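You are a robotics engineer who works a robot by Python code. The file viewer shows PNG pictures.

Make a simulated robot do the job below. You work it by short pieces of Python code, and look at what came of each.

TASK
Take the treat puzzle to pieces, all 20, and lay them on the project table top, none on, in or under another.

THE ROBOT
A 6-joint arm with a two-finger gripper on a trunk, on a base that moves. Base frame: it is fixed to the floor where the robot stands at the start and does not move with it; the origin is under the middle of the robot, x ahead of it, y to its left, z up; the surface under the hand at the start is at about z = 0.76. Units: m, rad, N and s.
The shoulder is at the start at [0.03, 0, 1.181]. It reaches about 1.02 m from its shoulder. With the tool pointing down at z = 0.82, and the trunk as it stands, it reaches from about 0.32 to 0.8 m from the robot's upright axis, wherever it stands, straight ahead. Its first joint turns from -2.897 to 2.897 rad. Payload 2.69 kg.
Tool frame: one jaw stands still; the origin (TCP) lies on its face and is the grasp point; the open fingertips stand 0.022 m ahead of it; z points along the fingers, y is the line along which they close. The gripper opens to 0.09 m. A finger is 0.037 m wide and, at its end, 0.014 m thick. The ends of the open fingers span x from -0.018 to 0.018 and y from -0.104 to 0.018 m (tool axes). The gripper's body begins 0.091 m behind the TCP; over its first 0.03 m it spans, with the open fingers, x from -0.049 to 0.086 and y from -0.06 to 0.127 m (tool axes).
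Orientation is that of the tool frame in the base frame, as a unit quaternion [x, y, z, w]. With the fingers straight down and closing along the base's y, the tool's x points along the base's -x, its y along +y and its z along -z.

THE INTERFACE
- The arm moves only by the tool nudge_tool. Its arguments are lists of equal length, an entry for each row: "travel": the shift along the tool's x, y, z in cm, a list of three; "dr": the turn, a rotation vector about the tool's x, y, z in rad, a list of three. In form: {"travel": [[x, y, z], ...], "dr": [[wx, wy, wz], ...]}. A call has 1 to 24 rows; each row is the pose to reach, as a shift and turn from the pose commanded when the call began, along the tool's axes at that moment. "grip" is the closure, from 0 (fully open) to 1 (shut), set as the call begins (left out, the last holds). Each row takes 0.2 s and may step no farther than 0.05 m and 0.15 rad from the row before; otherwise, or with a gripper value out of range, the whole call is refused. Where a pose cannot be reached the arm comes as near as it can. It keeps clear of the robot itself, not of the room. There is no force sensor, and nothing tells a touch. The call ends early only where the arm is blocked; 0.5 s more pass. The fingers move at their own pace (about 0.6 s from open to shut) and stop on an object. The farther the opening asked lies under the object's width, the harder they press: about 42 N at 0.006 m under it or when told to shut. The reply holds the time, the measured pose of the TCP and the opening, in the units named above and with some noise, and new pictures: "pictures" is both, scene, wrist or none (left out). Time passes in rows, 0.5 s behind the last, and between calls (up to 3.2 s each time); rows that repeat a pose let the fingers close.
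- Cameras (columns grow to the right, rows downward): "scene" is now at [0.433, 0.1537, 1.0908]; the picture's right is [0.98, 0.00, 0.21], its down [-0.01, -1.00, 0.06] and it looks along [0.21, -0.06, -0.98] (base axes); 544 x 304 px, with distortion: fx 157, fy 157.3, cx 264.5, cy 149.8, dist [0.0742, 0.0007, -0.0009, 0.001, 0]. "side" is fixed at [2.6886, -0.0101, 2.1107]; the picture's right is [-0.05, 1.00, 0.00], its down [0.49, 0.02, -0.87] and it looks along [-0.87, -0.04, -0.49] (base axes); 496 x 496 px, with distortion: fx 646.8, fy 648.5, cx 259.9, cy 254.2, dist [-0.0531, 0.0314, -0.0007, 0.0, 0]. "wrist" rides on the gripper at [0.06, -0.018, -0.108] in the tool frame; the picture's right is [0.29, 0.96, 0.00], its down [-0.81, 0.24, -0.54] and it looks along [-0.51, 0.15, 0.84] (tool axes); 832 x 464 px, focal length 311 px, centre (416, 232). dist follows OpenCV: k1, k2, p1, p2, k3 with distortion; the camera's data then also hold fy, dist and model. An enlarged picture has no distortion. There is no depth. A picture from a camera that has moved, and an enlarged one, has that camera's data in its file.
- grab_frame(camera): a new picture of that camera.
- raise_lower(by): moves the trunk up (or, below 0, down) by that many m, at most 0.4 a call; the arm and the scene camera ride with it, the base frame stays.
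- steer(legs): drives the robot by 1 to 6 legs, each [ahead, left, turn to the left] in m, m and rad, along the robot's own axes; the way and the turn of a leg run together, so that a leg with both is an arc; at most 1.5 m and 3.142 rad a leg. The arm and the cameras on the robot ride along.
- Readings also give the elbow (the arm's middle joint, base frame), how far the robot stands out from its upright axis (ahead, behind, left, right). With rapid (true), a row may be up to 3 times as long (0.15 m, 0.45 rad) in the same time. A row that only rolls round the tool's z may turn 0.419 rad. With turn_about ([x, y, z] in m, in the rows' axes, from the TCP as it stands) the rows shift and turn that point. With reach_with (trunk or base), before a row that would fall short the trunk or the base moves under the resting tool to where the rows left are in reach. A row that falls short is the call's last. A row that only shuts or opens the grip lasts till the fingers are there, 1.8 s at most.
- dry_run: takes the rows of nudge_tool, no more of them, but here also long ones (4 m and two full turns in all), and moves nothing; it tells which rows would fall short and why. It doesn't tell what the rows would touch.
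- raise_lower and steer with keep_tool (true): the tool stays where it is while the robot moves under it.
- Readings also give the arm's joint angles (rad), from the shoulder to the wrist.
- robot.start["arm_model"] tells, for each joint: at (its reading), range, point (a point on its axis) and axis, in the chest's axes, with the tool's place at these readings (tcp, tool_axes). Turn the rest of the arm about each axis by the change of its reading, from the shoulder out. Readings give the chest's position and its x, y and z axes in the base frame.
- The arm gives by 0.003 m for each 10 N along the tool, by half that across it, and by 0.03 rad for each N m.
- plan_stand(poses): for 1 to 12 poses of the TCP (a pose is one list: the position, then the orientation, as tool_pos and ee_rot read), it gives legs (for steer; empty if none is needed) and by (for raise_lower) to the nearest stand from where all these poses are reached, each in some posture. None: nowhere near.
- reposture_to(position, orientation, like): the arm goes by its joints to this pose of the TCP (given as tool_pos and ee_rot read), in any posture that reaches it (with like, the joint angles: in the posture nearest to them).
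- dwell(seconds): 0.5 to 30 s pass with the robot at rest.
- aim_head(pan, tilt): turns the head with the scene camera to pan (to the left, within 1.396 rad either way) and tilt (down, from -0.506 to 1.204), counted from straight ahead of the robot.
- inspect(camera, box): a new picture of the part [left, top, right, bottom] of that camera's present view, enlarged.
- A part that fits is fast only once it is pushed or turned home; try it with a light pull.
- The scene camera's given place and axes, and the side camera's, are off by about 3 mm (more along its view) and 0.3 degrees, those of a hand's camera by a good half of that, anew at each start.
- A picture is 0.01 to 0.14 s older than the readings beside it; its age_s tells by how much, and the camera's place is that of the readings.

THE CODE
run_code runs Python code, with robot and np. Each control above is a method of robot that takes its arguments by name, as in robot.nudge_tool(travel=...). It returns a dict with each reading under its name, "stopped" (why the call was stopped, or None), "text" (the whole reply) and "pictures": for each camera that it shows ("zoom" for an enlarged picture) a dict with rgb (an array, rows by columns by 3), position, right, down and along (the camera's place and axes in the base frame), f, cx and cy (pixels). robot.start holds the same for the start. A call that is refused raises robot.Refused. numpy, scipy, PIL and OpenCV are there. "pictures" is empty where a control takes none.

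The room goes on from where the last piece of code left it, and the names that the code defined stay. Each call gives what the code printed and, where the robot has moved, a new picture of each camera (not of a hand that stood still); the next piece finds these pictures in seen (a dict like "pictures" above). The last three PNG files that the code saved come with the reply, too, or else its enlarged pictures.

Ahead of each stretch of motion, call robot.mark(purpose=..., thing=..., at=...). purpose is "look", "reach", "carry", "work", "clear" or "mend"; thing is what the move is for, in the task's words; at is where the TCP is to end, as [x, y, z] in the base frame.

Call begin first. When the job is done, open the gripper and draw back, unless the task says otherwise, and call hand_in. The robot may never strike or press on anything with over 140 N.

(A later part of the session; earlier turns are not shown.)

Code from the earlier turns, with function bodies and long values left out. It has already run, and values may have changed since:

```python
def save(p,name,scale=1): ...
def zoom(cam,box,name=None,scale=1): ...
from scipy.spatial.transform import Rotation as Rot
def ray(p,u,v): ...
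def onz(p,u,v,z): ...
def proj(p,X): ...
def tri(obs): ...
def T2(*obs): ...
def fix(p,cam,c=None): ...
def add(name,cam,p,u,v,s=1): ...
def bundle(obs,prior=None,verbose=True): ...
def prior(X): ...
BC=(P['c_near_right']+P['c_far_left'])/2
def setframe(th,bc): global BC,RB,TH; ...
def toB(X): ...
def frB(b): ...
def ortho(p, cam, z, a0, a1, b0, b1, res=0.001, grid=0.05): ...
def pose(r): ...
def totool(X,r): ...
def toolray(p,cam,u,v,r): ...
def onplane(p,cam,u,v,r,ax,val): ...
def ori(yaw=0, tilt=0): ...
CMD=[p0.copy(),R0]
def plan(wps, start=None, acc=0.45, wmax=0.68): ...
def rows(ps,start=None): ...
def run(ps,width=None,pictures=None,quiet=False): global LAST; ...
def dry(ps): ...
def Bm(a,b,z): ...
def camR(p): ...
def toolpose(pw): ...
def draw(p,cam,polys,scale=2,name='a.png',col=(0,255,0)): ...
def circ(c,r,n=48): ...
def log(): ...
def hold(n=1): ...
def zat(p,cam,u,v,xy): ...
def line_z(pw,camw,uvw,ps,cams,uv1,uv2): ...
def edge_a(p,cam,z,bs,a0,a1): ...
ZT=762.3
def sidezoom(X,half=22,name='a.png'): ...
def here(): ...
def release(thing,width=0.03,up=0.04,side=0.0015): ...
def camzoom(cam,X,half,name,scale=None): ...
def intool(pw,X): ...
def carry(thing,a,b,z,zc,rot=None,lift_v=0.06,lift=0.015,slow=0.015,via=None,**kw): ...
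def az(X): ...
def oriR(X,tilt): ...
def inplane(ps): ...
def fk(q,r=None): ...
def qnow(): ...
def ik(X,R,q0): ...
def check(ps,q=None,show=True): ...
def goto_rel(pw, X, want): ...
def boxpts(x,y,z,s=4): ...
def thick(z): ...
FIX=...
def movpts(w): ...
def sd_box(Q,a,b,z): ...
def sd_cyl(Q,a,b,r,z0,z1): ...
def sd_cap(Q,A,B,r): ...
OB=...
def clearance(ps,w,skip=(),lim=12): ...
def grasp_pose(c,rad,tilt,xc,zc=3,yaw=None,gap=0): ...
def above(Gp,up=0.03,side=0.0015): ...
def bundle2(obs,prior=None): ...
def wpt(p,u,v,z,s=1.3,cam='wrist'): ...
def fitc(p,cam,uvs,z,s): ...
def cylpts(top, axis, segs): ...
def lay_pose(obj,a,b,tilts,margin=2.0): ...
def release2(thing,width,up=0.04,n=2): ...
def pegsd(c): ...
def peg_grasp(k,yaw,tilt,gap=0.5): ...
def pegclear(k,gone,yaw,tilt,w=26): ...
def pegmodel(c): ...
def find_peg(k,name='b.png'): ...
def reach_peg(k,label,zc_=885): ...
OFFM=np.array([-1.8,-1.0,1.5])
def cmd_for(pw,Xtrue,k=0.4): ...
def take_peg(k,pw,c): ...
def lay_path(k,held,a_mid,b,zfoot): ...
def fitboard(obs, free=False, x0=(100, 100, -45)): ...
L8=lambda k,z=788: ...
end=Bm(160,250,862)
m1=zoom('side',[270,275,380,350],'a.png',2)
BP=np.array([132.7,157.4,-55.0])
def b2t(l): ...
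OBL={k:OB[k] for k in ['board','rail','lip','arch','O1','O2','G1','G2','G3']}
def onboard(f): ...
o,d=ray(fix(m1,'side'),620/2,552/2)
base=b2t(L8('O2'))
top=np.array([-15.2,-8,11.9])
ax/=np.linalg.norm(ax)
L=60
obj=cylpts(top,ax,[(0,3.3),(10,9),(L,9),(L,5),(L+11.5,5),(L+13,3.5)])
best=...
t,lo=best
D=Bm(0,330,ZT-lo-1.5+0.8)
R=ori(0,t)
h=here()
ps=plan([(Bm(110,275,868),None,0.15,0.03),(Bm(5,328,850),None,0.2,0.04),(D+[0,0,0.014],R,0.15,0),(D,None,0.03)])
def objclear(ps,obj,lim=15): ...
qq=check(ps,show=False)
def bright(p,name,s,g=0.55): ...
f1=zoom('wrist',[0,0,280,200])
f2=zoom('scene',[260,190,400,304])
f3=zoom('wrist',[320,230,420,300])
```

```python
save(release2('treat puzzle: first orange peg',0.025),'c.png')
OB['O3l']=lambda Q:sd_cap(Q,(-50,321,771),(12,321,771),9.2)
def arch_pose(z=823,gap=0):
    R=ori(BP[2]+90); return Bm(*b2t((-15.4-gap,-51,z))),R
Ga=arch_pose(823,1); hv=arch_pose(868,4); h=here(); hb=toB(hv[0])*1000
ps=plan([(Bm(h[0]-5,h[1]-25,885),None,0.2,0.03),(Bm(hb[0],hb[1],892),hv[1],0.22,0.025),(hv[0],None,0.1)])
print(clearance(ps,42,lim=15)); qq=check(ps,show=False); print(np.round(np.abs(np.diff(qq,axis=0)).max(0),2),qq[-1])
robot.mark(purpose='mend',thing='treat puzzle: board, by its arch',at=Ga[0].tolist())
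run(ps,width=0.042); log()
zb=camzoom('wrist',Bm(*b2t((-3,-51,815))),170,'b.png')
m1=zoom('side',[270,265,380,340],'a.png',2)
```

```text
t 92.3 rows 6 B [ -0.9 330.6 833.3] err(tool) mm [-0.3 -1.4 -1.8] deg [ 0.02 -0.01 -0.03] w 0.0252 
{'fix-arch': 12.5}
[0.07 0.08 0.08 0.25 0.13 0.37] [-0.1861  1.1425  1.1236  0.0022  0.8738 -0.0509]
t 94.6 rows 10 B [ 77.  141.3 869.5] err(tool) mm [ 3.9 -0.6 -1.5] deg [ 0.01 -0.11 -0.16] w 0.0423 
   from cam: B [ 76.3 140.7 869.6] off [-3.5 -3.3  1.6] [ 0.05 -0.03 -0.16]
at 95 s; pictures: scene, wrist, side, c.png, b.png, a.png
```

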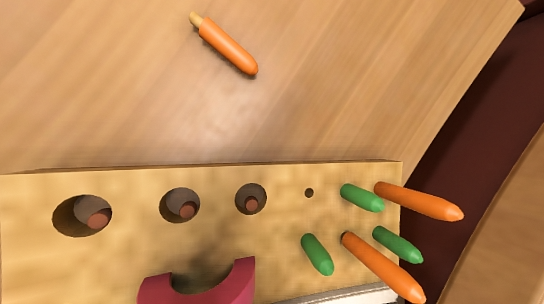

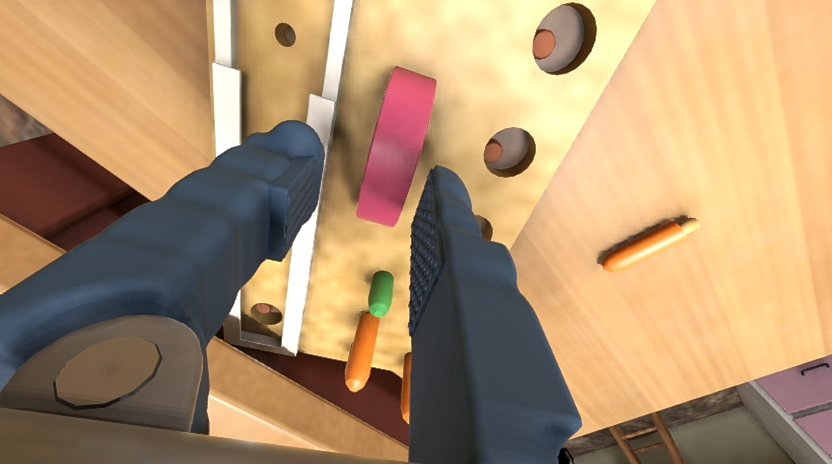

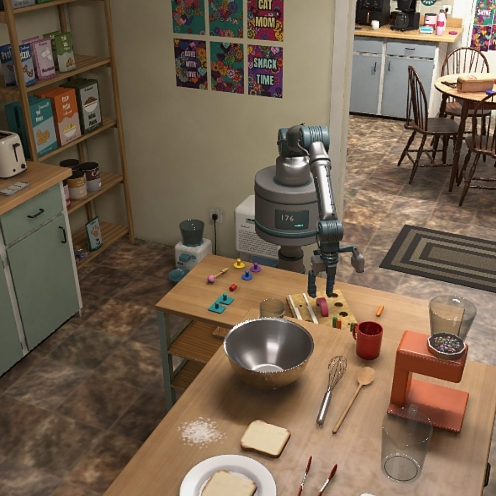

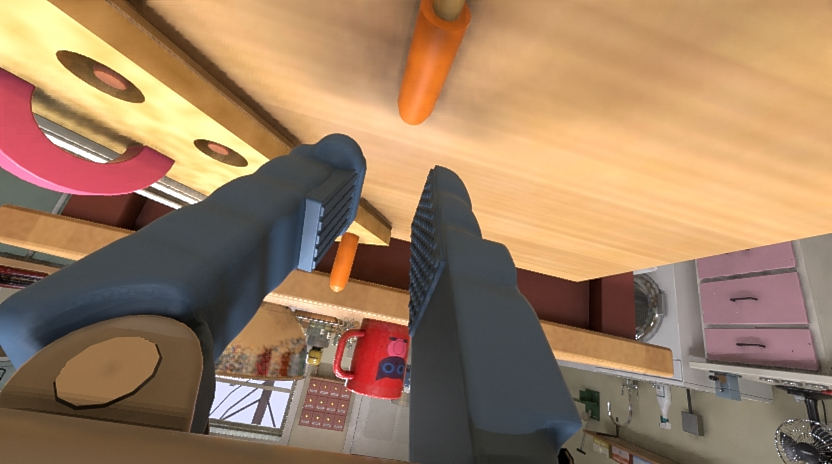

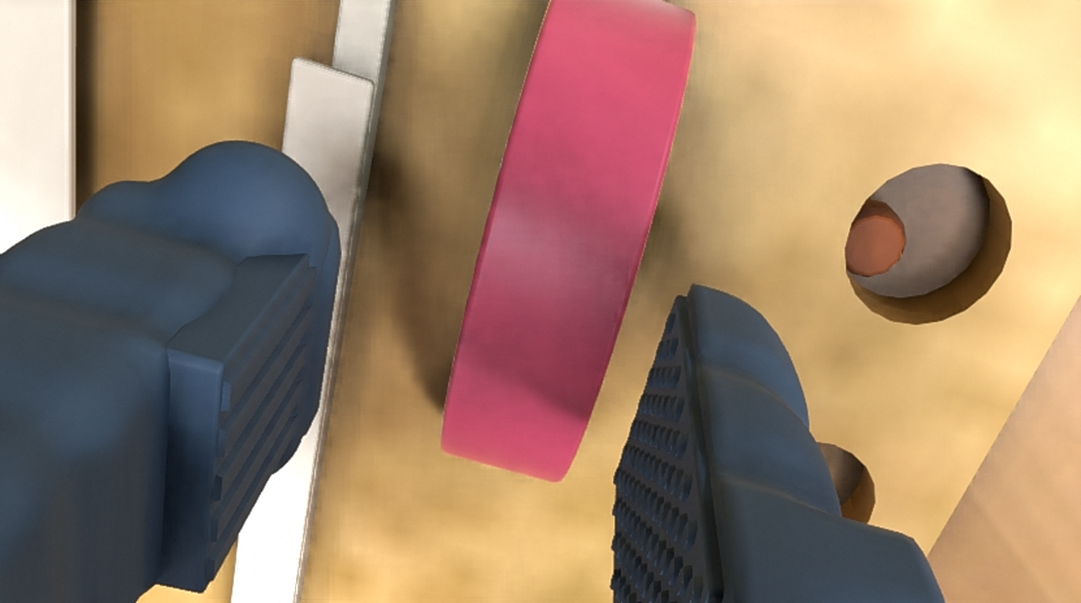

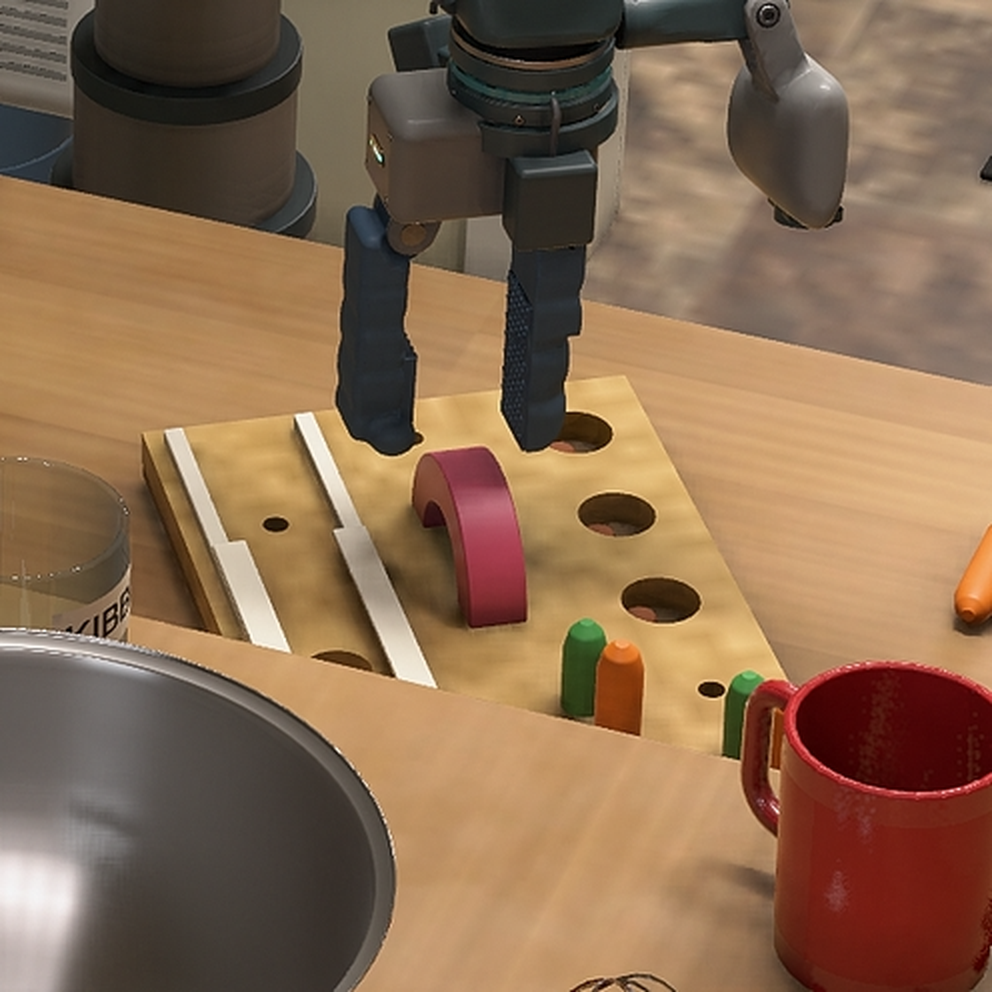

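```python
def toL(X): return Rot.from_euler('z',-BP[2],degrees=True).apply(toB(X)*1000-[BP[0],BP[1],0])
for uv in [(668,150),(650,225),(630,295),(507,150),(488,225),(470,295)]:
    X=wpt(zb,*uv,832); print(uv,np.round(toL(X),1),np.round(intool(zb,X),1))
Xe=wpt(zb,650,225,832); le=toL(Xe)
R=ori(BP[2]+90)
Xt=Bm(*b2t((le[0]+1.5-1.5,-51,821)))
tg=cmd_for(zb,Xt); print(toB(tg)*1000)
run(plan([(tg,R,0.08)])); log()
r=run(hold(1),width=0.012); log()
sz=sidezoom(CMD[0],30)
```

```text
(668, 150) [-14.4 -85.2 832. ] [29.4 -4.1 37.6]
(650, 225) [-15.2 -74.2 832. ] [18.4 -3.4 37.6]
(630, 295) [-15.6 -62.9 832. ] [ 7.1 -3.1 37.6]
(507, 150) [  7.5 -78.5 832. ] [ 22.8 -26.1  37.6]
(488, 225) [  7.7 -67.2 832. ] [ 11.4 -26.3  37.6]
(470, 295) [  8.  -55.7 832. ] [ -0.  -26.7  37.6]
[ 84.6811 142.5678 819.4516]
t 95.9 rows 4 B [ 83.1 142.  820.4] err(tool) mm [ 1.6  0.4 -0.9] deg [ 0.13 -0.1  -0.05] w 0.0423 
   from cam: B [ 82.9 140.9 821.4] off [-1.8 -1.7  1.9] [ 0.14 -0.12 -0.04]
t 96.8 rows 1 B [ 83.4 141.9 820.9] err(tool) mm [ 1.4  0.2 -1.4] deg [ 0.24 -0.09 -0.16] w 0.0236 
   from cam: B [ 83.  141.  821.8] off [-1.7 -1.6  2.3] [ 0.2  -0.06 -0.01]
at 97 s; pictures: scene, wrist, side, a.png
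```

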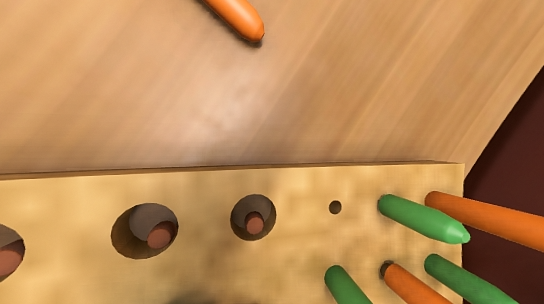

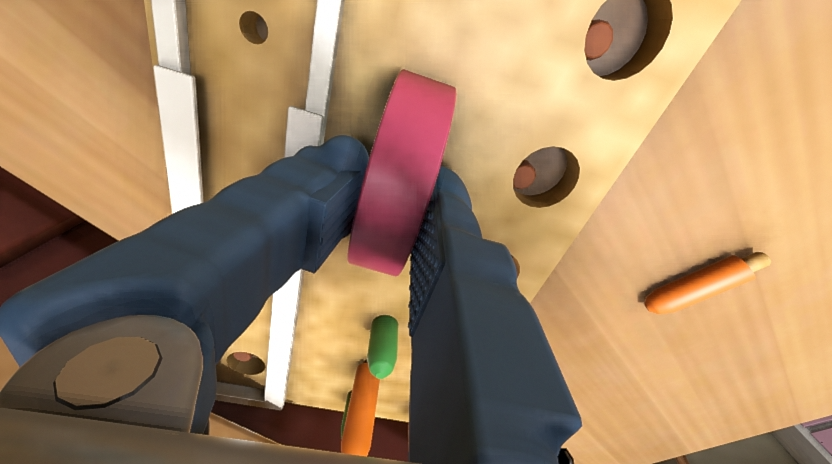

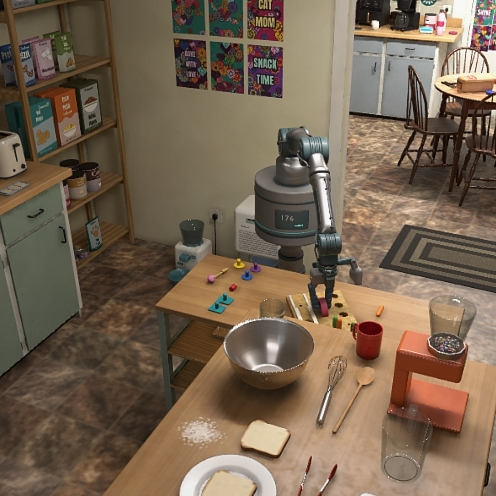

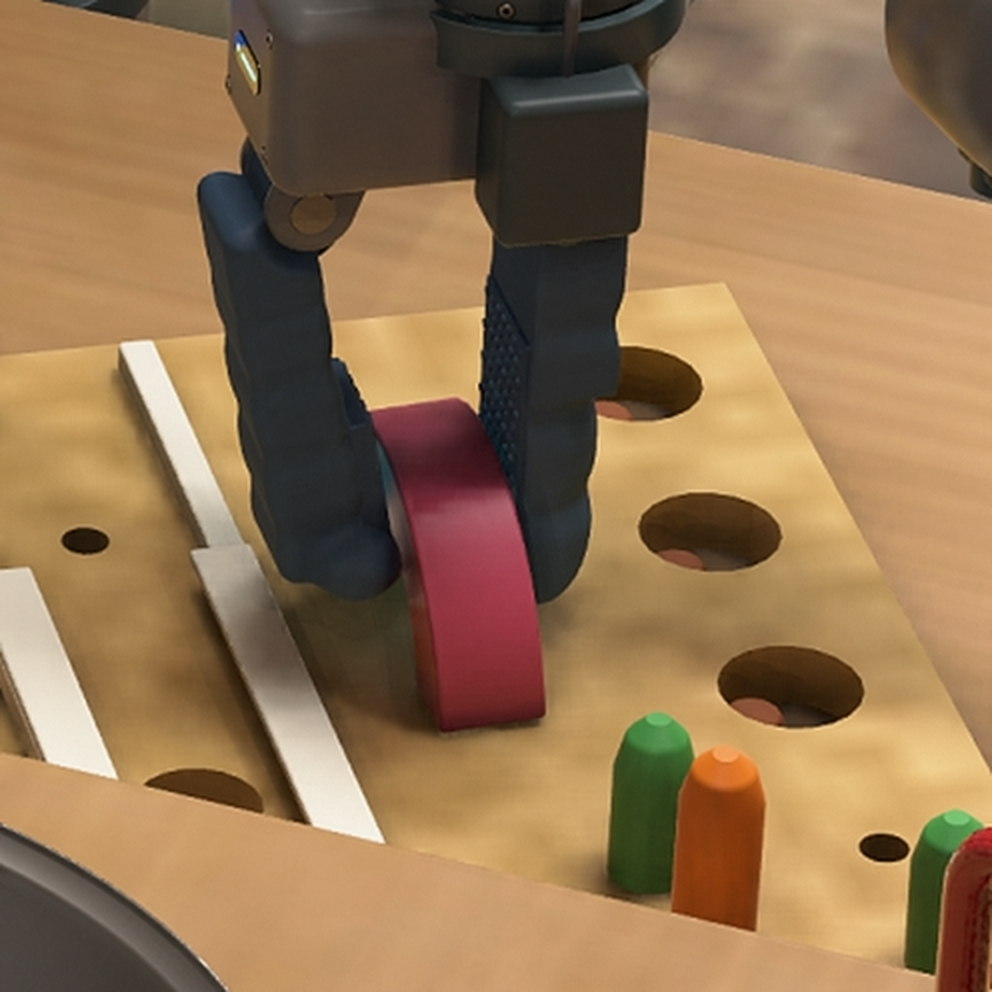

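```python
h=here(); GL=toL(CMD[0]); print(GL)
e=Bm(h[0]-0.819*75,h[1]-0.574*75,h[2])
robot.mark(purpose='mend',thing='treat puzzle: board, by its arch',at=Bm(GL[0],GL[1],h[2]).tolist())
run(plan([(e,None,0.05)])); log()
m1=zoom('side',[255,255,365,330],'a.png',2)
```

```text
[-15.3927 -47.8422 819.4516]
t 98.8 rows 8 B [ 25.4 101.1 824.8] err(tool) mm [-2.7  0.1 -5.3] deg [ 0.22 -0.9  -0.28] w 0.0228 
   from cam: B [ 24.9 101.4 825. ] off [1.7 1.9 5.6] [ 0.36 -0.89 -0.22]
at 99 s; pictures: scene, wrist, side, a.png
```

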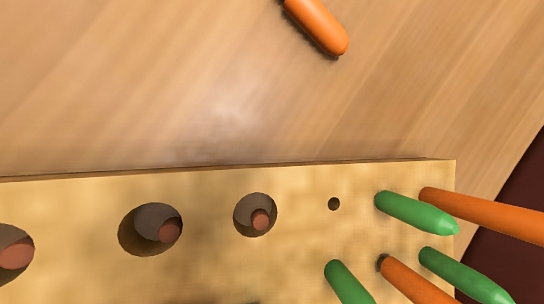

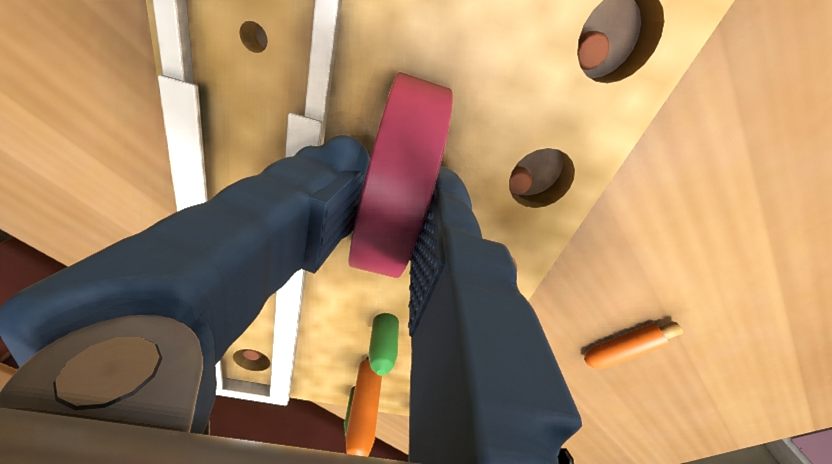

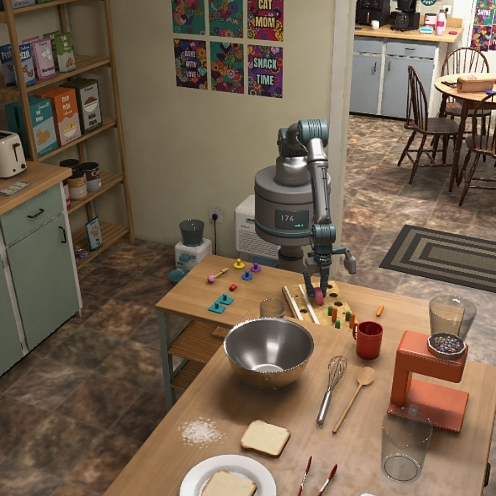

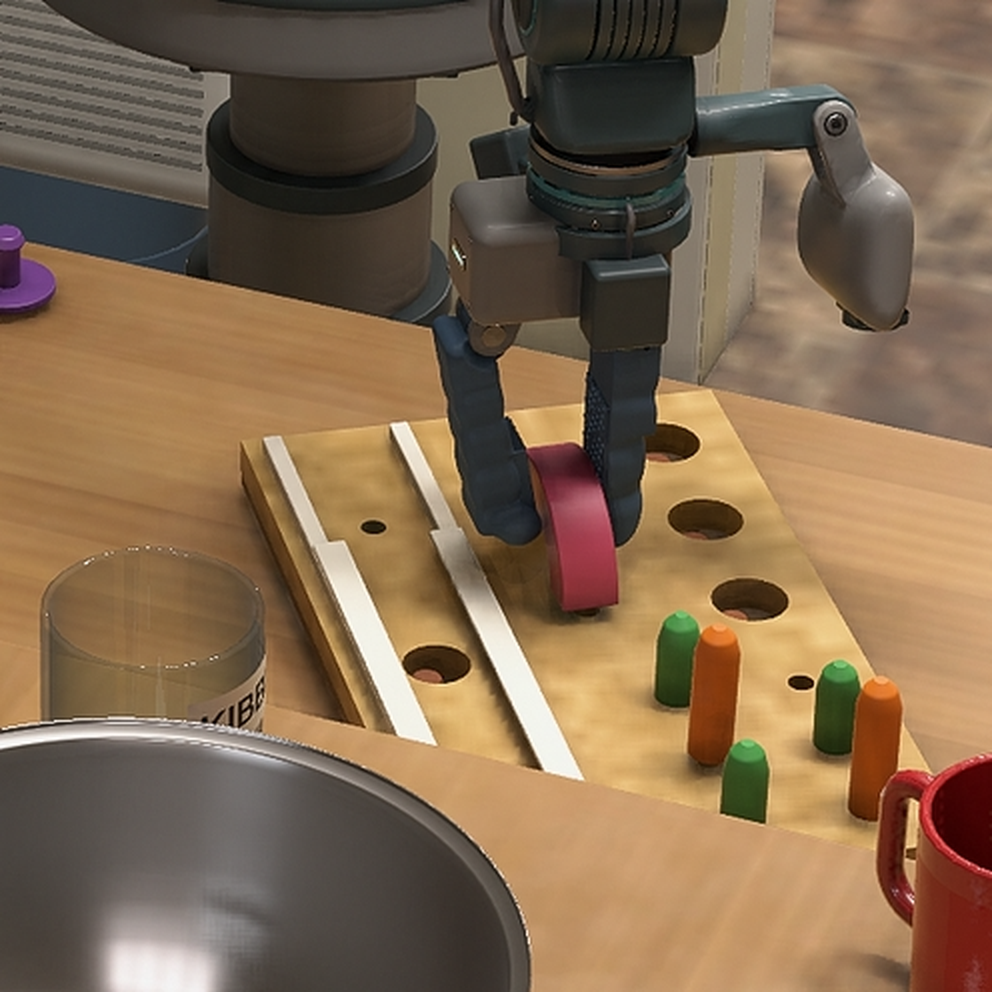

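```python
ob=[(m1,'side',241,440,2,L8('cfr')),(m1,'side',373,527,2,L8('hR')),(m1,'side',750,599,2,L8('wY')),(m1,'side',705,518,2,L8('wP')),(m1,'side',714,391,2,L8('cnr')),(m1,'side',801,682,2,L8('O3')),(m1,'side',436,665,2,L8('wS1')),(seen['scene'],'scene',456,159,1,L8('cnl')),(seen['scene'],'scene',333.5,203.5,1,L8('O3')),(seen['wrist'],'wrist',253.5,36.5,1,L8('hR'))]
x,T=fitboard(ob,True); BP=x[:3].copy()
for k in ['cfr','cfl','cnr','cnl']: print(k,np.round(T(L8(k))))
sz=sidezoom(CMD[0],18)
zb=zoom('wrist',[300,40,520,300],'b.png',1.3)
```

```text
board [ 75.7 120.2 -54.2  -0.5   0.1  -0.1] res [0.7 0.7 0.3 0.8 1.9 0.4 1.2 1.1 0.7 0.4]
cfr [ -1. -65. 787.]
cfl [274. 134. 788.]
cnr [-124.  106.  787.]
cnl [151. 304. 788.]
at 99 s; pictures: a.png, b.png
```

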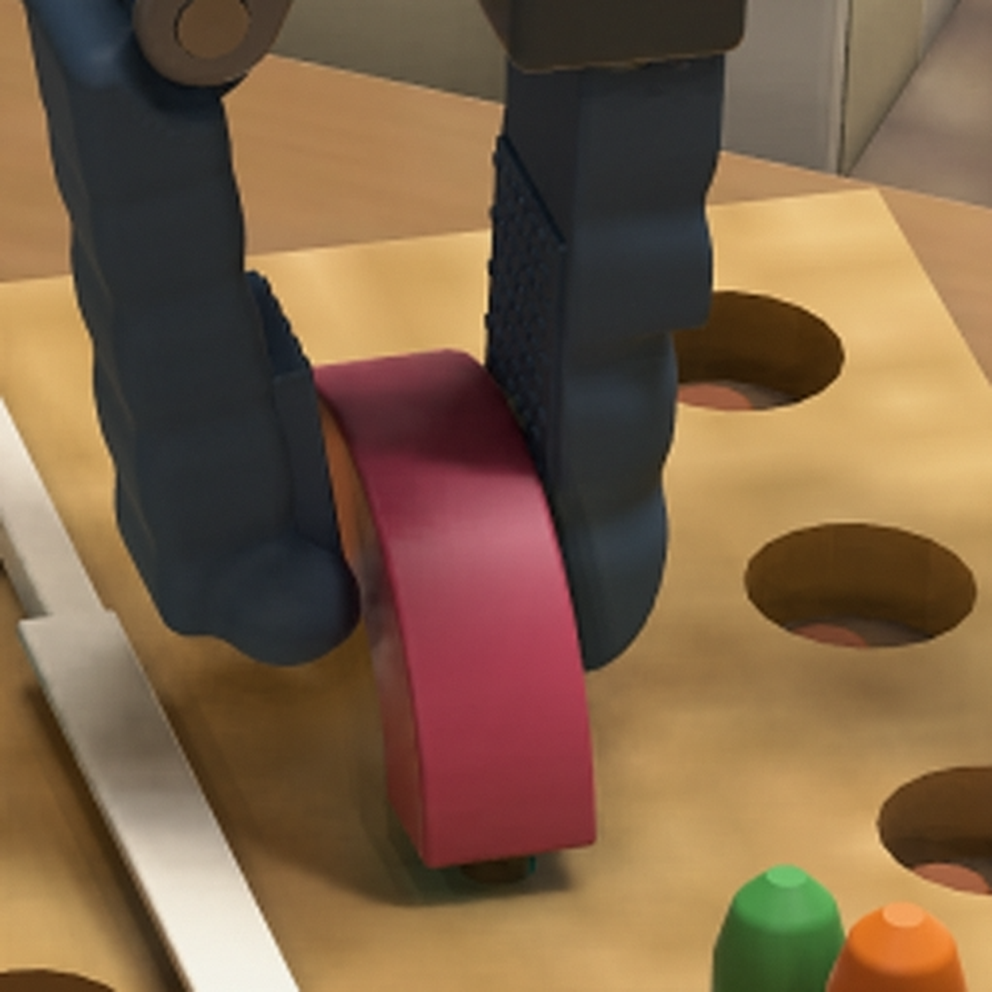

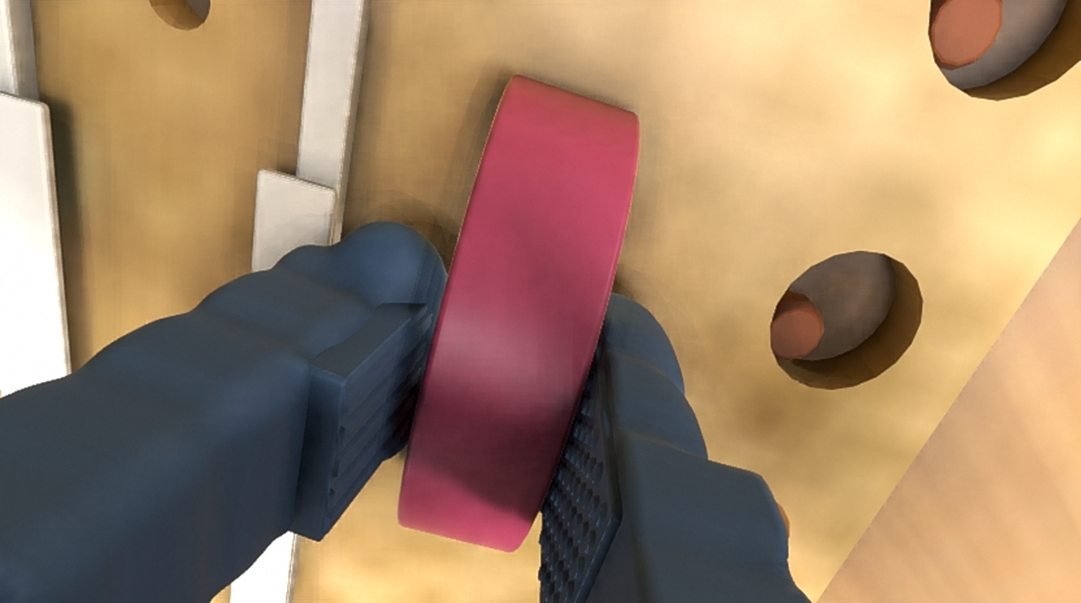

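```python
h=here(); print(h)
run(plan([(Bm(h[0]-2,h[1]-4,h[2]+3),ori(36),0.03,0.002),(Bm(8,25,h[2]+3),ori(63),0.05)],wmax=0.35)); log()
m1=zoom('side',[245,245,355,320],'a.png',2)
```

```text
[ 23.2561  99.5178 819.4516]
t 101.0 rows 9 B [  7.7  26.9 826.8] err(tool) mm [-1.6  1.2 -4.3] deg [ 0.14 -0.68  1.99] w 0.0256 
   from cam: B [  8.9  26.3 826.4] off [0.9 1.3 4. ] [ 0.17 -0.56  2.16]
at 101 s; pictures: scene, wrist, side, a.png
```

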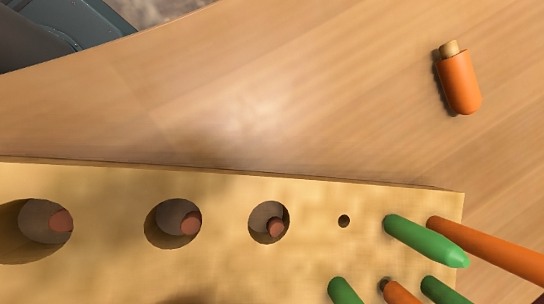

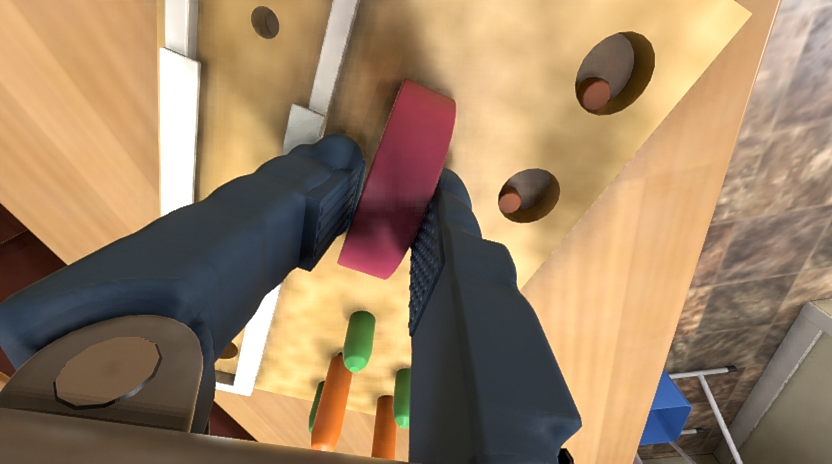

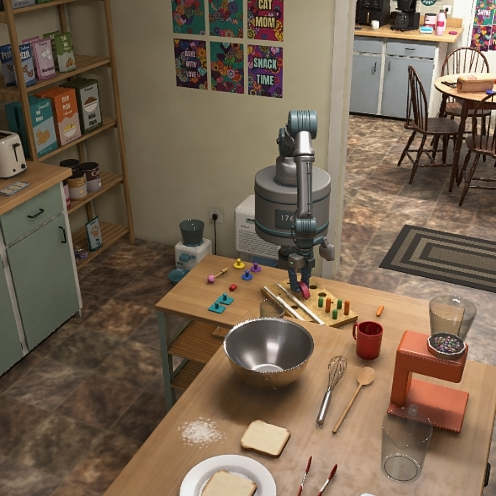

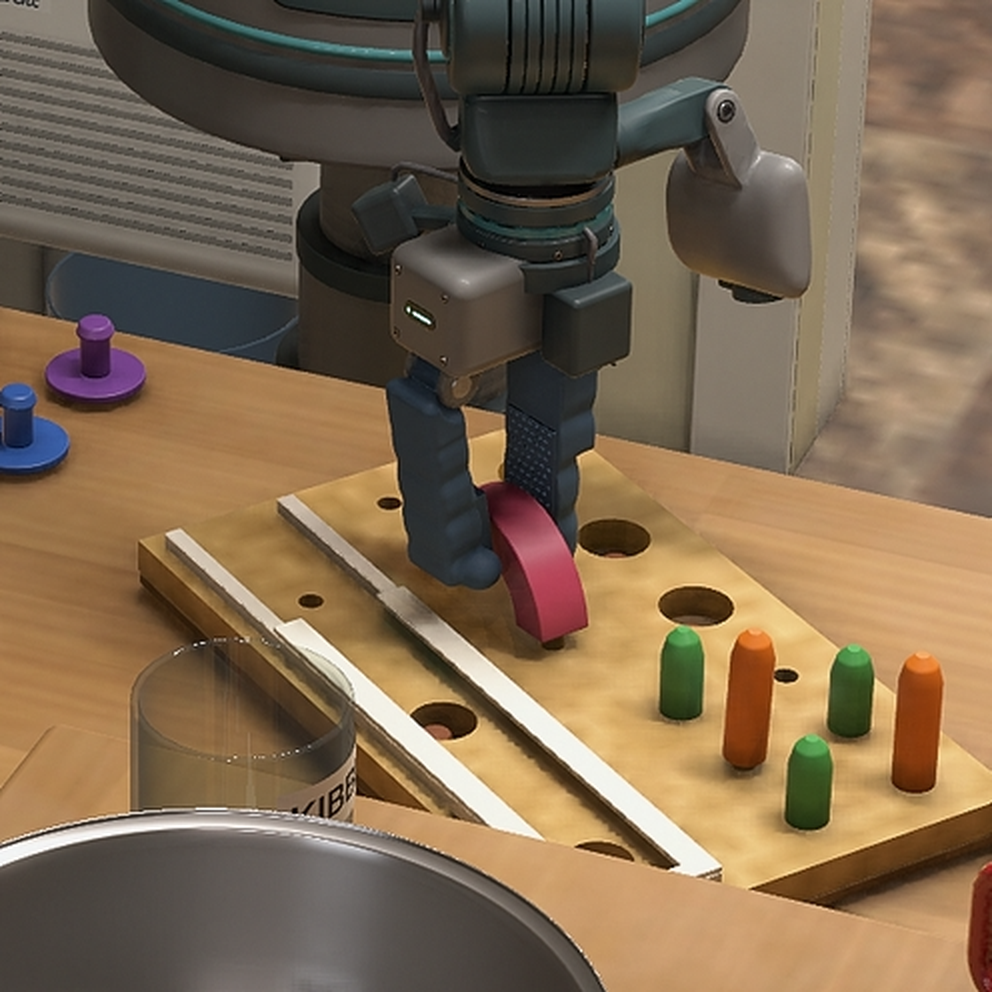

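```python
ob=[(m1,'side',139,541,2,L8('cfr')),(m1,'side',311,601,2,L8('hR')),(m1,'side',696,606,2,L8('wY')),(m1,'side',615,538,2,L8('wP')),(m1,'side',389,503,2,L8('hW')),(m1,'side',785,676,2,L8('O3')),(seen['scene'],'scene',465,193,1,L8('cnl')),(seen['scene'],'scene',344,221,1,L8('O3')),(seen['wrist'],'wrist',264.5,22,1,L8('hR')),(seen['wrist'],'wrist',752,14,1,L8('cnr'))]
x,T=fitboard(ob,True); BP=x[:3].copy()
h=here()
run(plan([(Bm(-12,-10,h[2]),ori(80),0.05)],wmax=0.35)); log()
m1=zoom('side',[245,245,355,320],'a.png',2)
```

```text
board [ 54.3  62.9 -35.7  -0.4   0.1  -0.2] res [0.6 0.4 0.4 0.6 0.1 0.8 0.6 0.7 1.5 0.5]
t 102.8 rows 5 B [-10.   -9.7 825.6] err(tool) mm [-0.7 -2.  -3.1] deg [ 0.59 -0.59  2.04] w 0.0289 
   from cam: B [-11.4  -8.7 826.1] off [0.6 1.3 3.7] [ 0.56 -0.57  2.15]
at 103 s; pictures: scene, wrist, side, a.png
```

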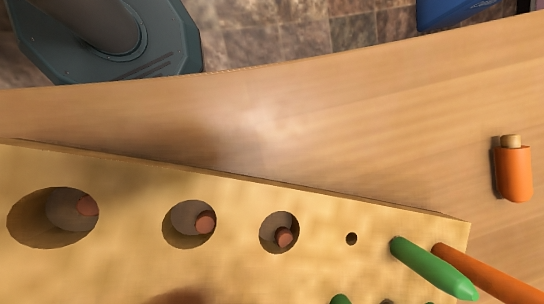

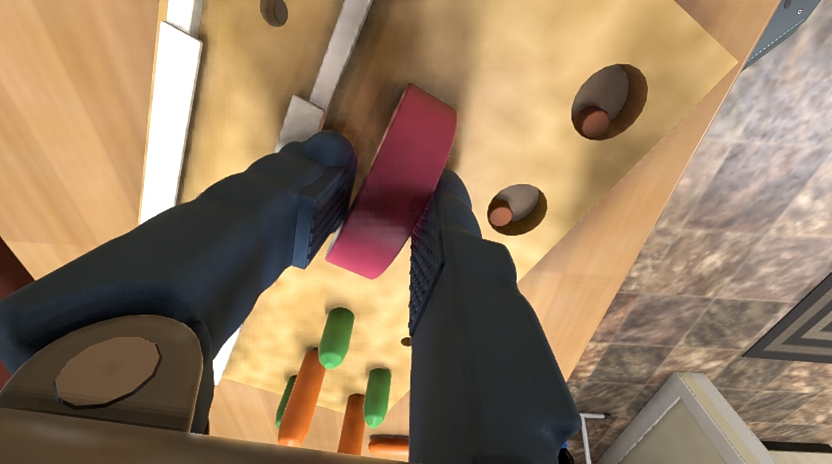

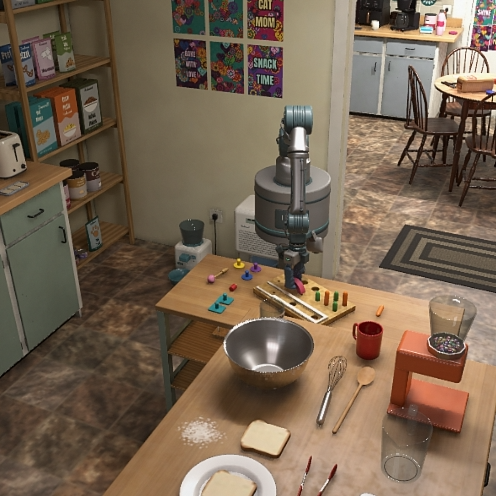

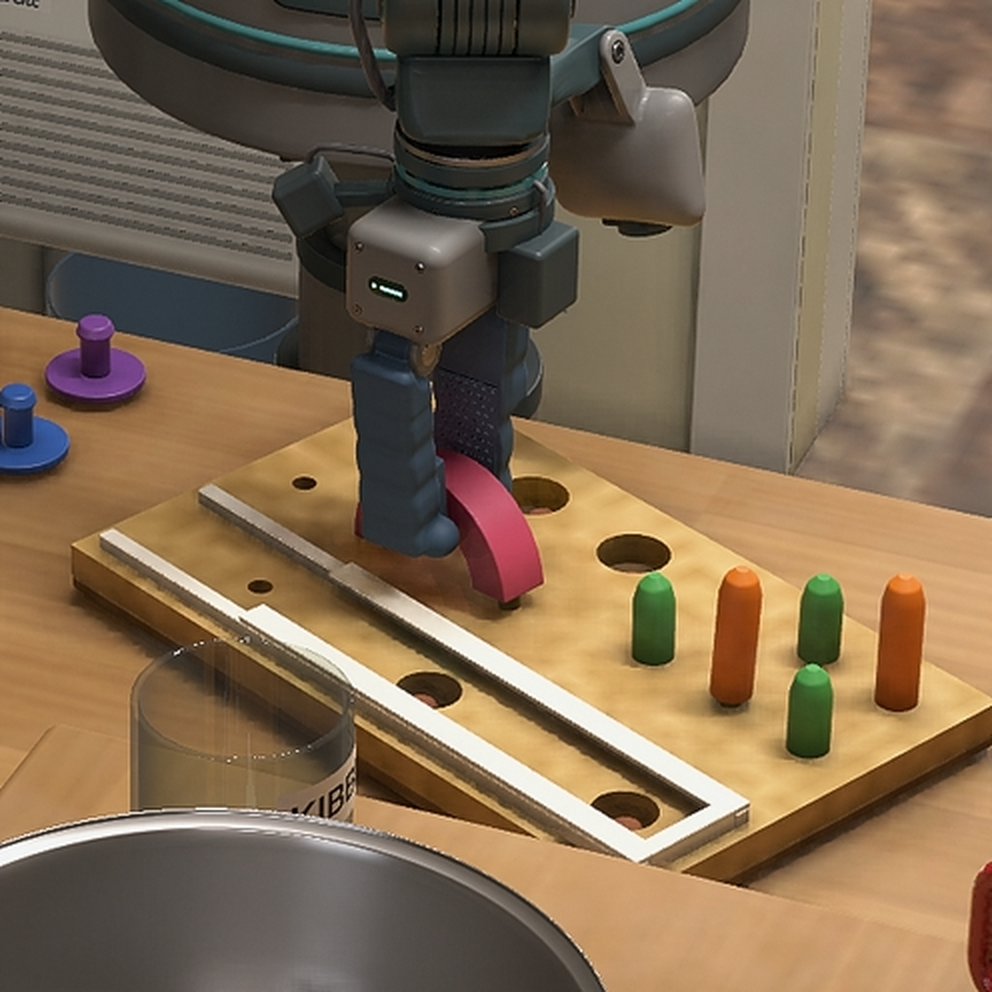

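```python
ob=[(m1,'side',71,544,2,L8('cfr')),(m1,'side',260,586,2,L8('hR')),(m1,'side',633,552,2,L8('wY')),(m1,'side',304,483,2,L8('hW')),(m1,'side',625,810,2,L8('wS2')),(seen['scene'],'scene',470,222,1,L8('cnl')),(seen['scene'],'scene',351.5,239,1,L8('O3')),(seen['wrist'],'wrist',274,11,1,L8('hR')),(seen['wrist'],'wrist',738,62,1,L8('cnr'))]
x,T=fitboard(ob,True); BP=x[:3].copy()
for k in ['cfr','cfl','cnr','cnl']: print(k,np.round(T(L8(k))))
print('TCP local',toL(toolpose(seen['wrist'])[0]))
sz=sidezoom(CMD[0]-[0,0,0.015],16,None)
def archmodel(dz=0,pitch=0):
    t=np.linspace(0,np.pi,30); out=[]
    for a in (-15.4,9):
        c=np.r_[np.c_[45.5*np.cos(t),45.5*np.sin(t)],np.c_[25*np.cos(t[::-1]),25*np.sin(t[::-1])],[[45.5,0]]]
        p=np.radians(pitch); out.append(np.array([Bm(*b2t((a,-51+u*np.cos(p)-v*np.sin(p),788+dz+u*np.sin(p)+v*np.cos(p)))) for u,v in c]))
    return out
draw(sz,'side',archmodel(0,0),2,'a.png'); draw(sz,'side',archmodel(5,4),2,'b.png')
zs=zoom('scene',[100,200,400,304],'c.png',2)
```

```text
board [ 30.5  37.5 -25.   -1.   -0.1  -0. ] res [0.6 0.7 0.6 0.6 0.7 1.  0.8 0.7 0.7]
cfr [  54. -161.  787.]
cfl [197. 146. 787.]
cnr [-137.  -73.  787.]
cnl [  7. 235. 787.]
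TCP local [-18.499  -59.6113 826.1469]
at 103 s; pictures: a.png, b.png, c.png
```

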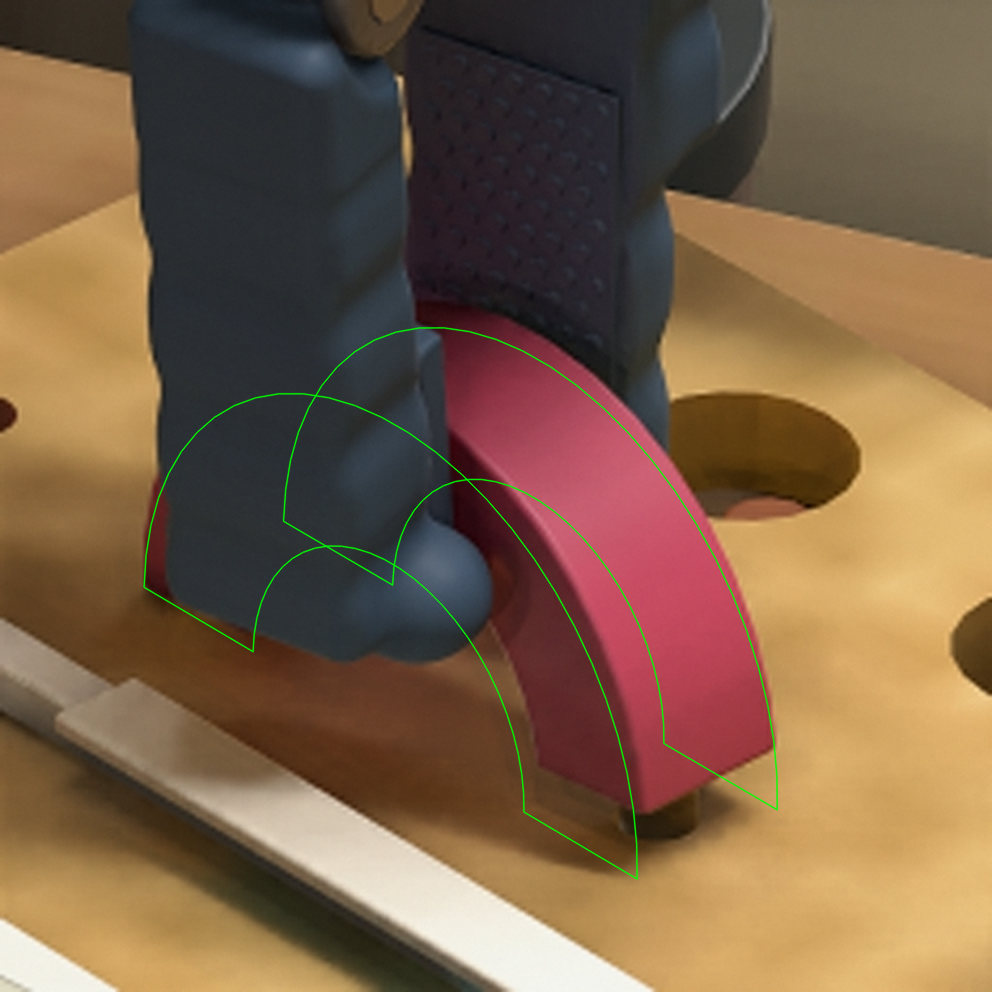

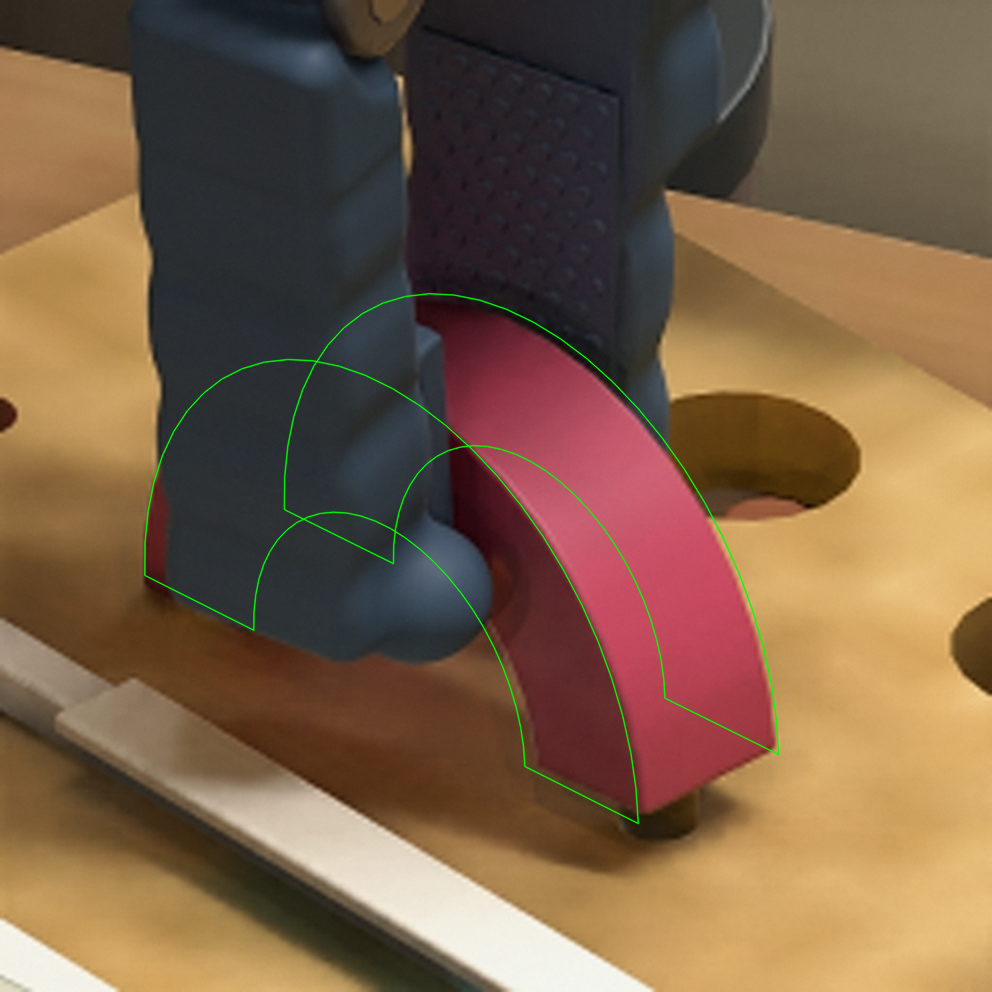

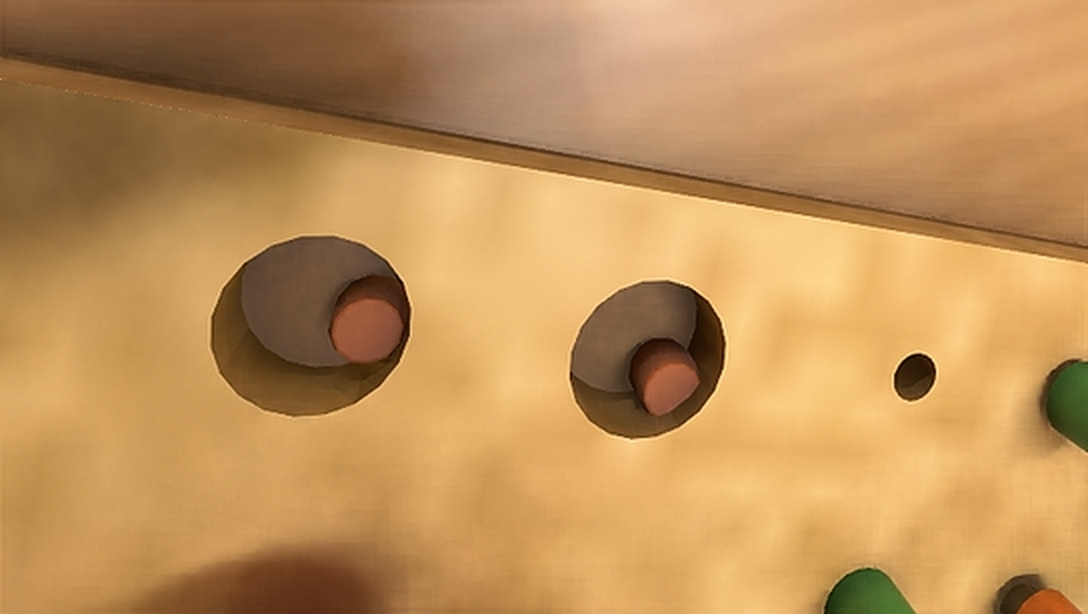

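```python
Y=BP[2]+90
A0=Bm(*b2t((-14.6,-58.5,826))); R0_=ori(Y,0); R1_=ori(Y,-5.5); piv=Bm(*b2t((-14.6,-17,790)))
A1=piv+(R1_*R0_.inv()).apply(A0-piv); om=RB@OFFM/1000
print(toL(A0),toL(A1))
robot.mark(purpose='work',thing='treat puzzle: arch',at=(A1+[0,0,0.013]).tolist())
ps=plan([(A0-om,R0_,0.03)],wmax=0.4); ps+=plan([(A1-om,R1_,0.015,0.002),(A1-om+[0,0,0.013],R1_,0.02)],start=ps[-1],wmax=0.2)
run(ps); log()
sz=sidezoom(CMD[0]-[0,0,0.025],22)
```

```text
[-14.6 -58.5 826. ] [-14.6    -54.8585 829.8119]
t 105.2 rows 10 B [ -5.8  -5.4 841.3] err(tool) mm [1.  1.5 0.1] deg [-0.1   0.02 -0.12] w 0.0229 
   from cam: B [ -5.8  -4.6 842.4] off [-1.7  0.5  1.1] [-0.09 -0.    0.03]
at 105 s; pictures: scene, wrist, side, a.png
```

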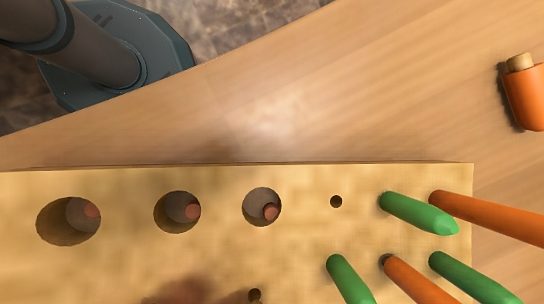

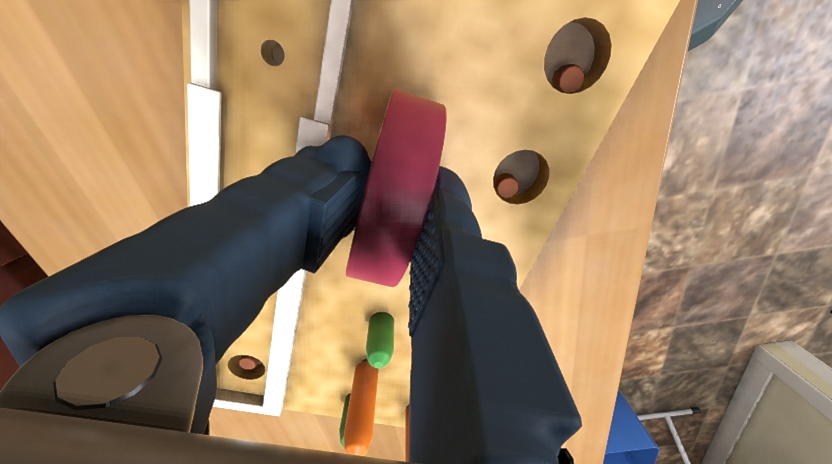

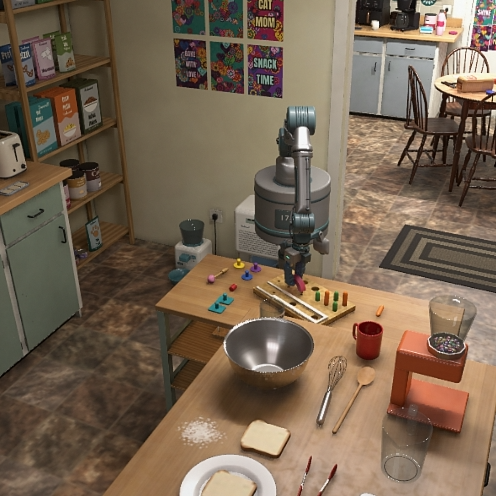

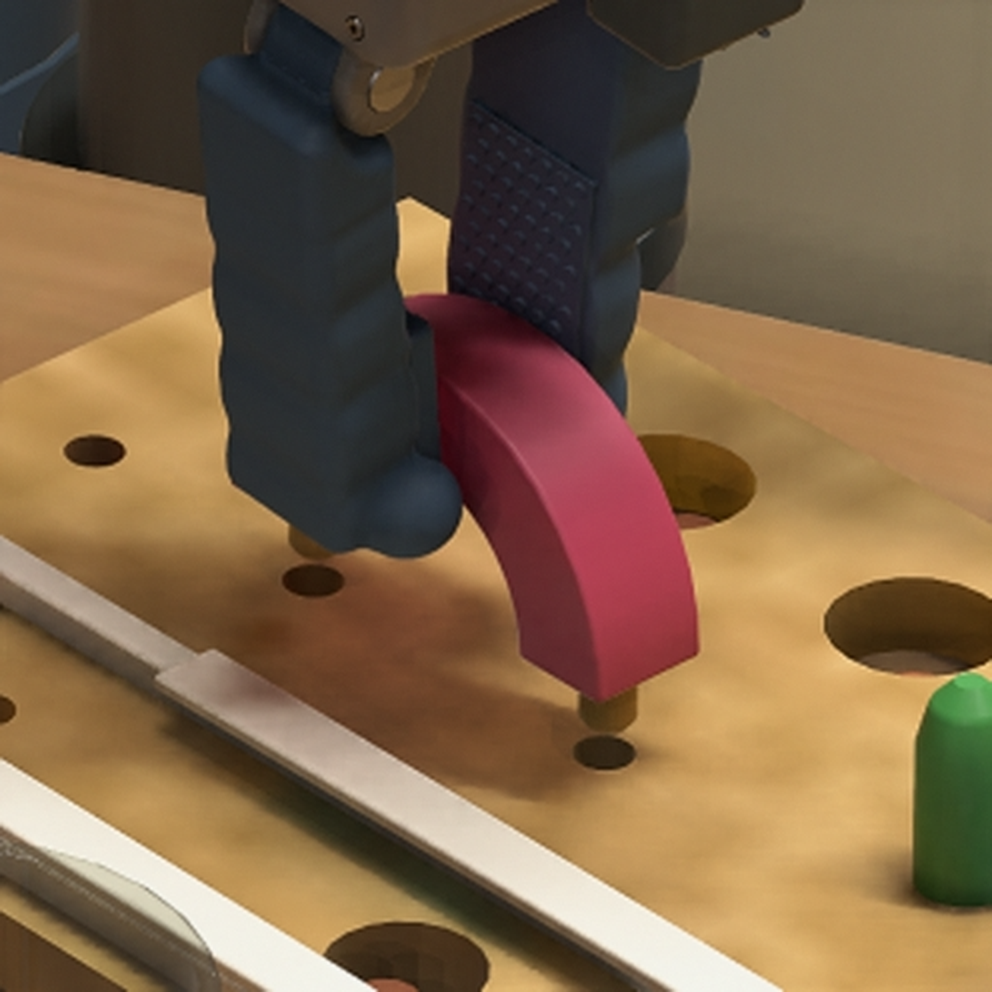

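```python
del OB['arch']; del OBL['arch']
h=here(); D=Bm(140,-350,808.8); R=CMD[1]
ps=plan([(Bm(h[0]+5,h[1]-10,872),None,0.15,0.025),(Bm(135,-340,872),None,0.22,0.045),(D+[0,0,0.014],R,0.17,0),(D,None,0.03)])
print(clearance(ps,23,lim=20)); qq=check(ps,show=False); print(np.round(np.abs(np.diff(qq,axis=0)).max(0),2),qq[-1])
robot.mark(purpose='carry',thing='treat puzzle: arch',at=D.tolist())
run(ps); log()
sz=sidezoom(CMD[0]-[0,0,0.02],25)
```

```text
{}
[0.08 0.06 0.09 0.01 0.04 0.07] [ 0.5223  1.1806  1.2369 -0.1335  0.7546 -1.1828]
t 109.1 rows 14 B [ 137.  -349.8  810.8] err(tool) mm [ 1.2  2.8 -1.9] deg [-0.16 -0.14 -0.08] w 0.0229 
   from cam: B [ 137.2 -350.1  811.1] off [-2.8 -0.1  2.3] [-0.19 -0.1   0.04]
at 109 s; pictures: scene, wrist, side, a.png
```

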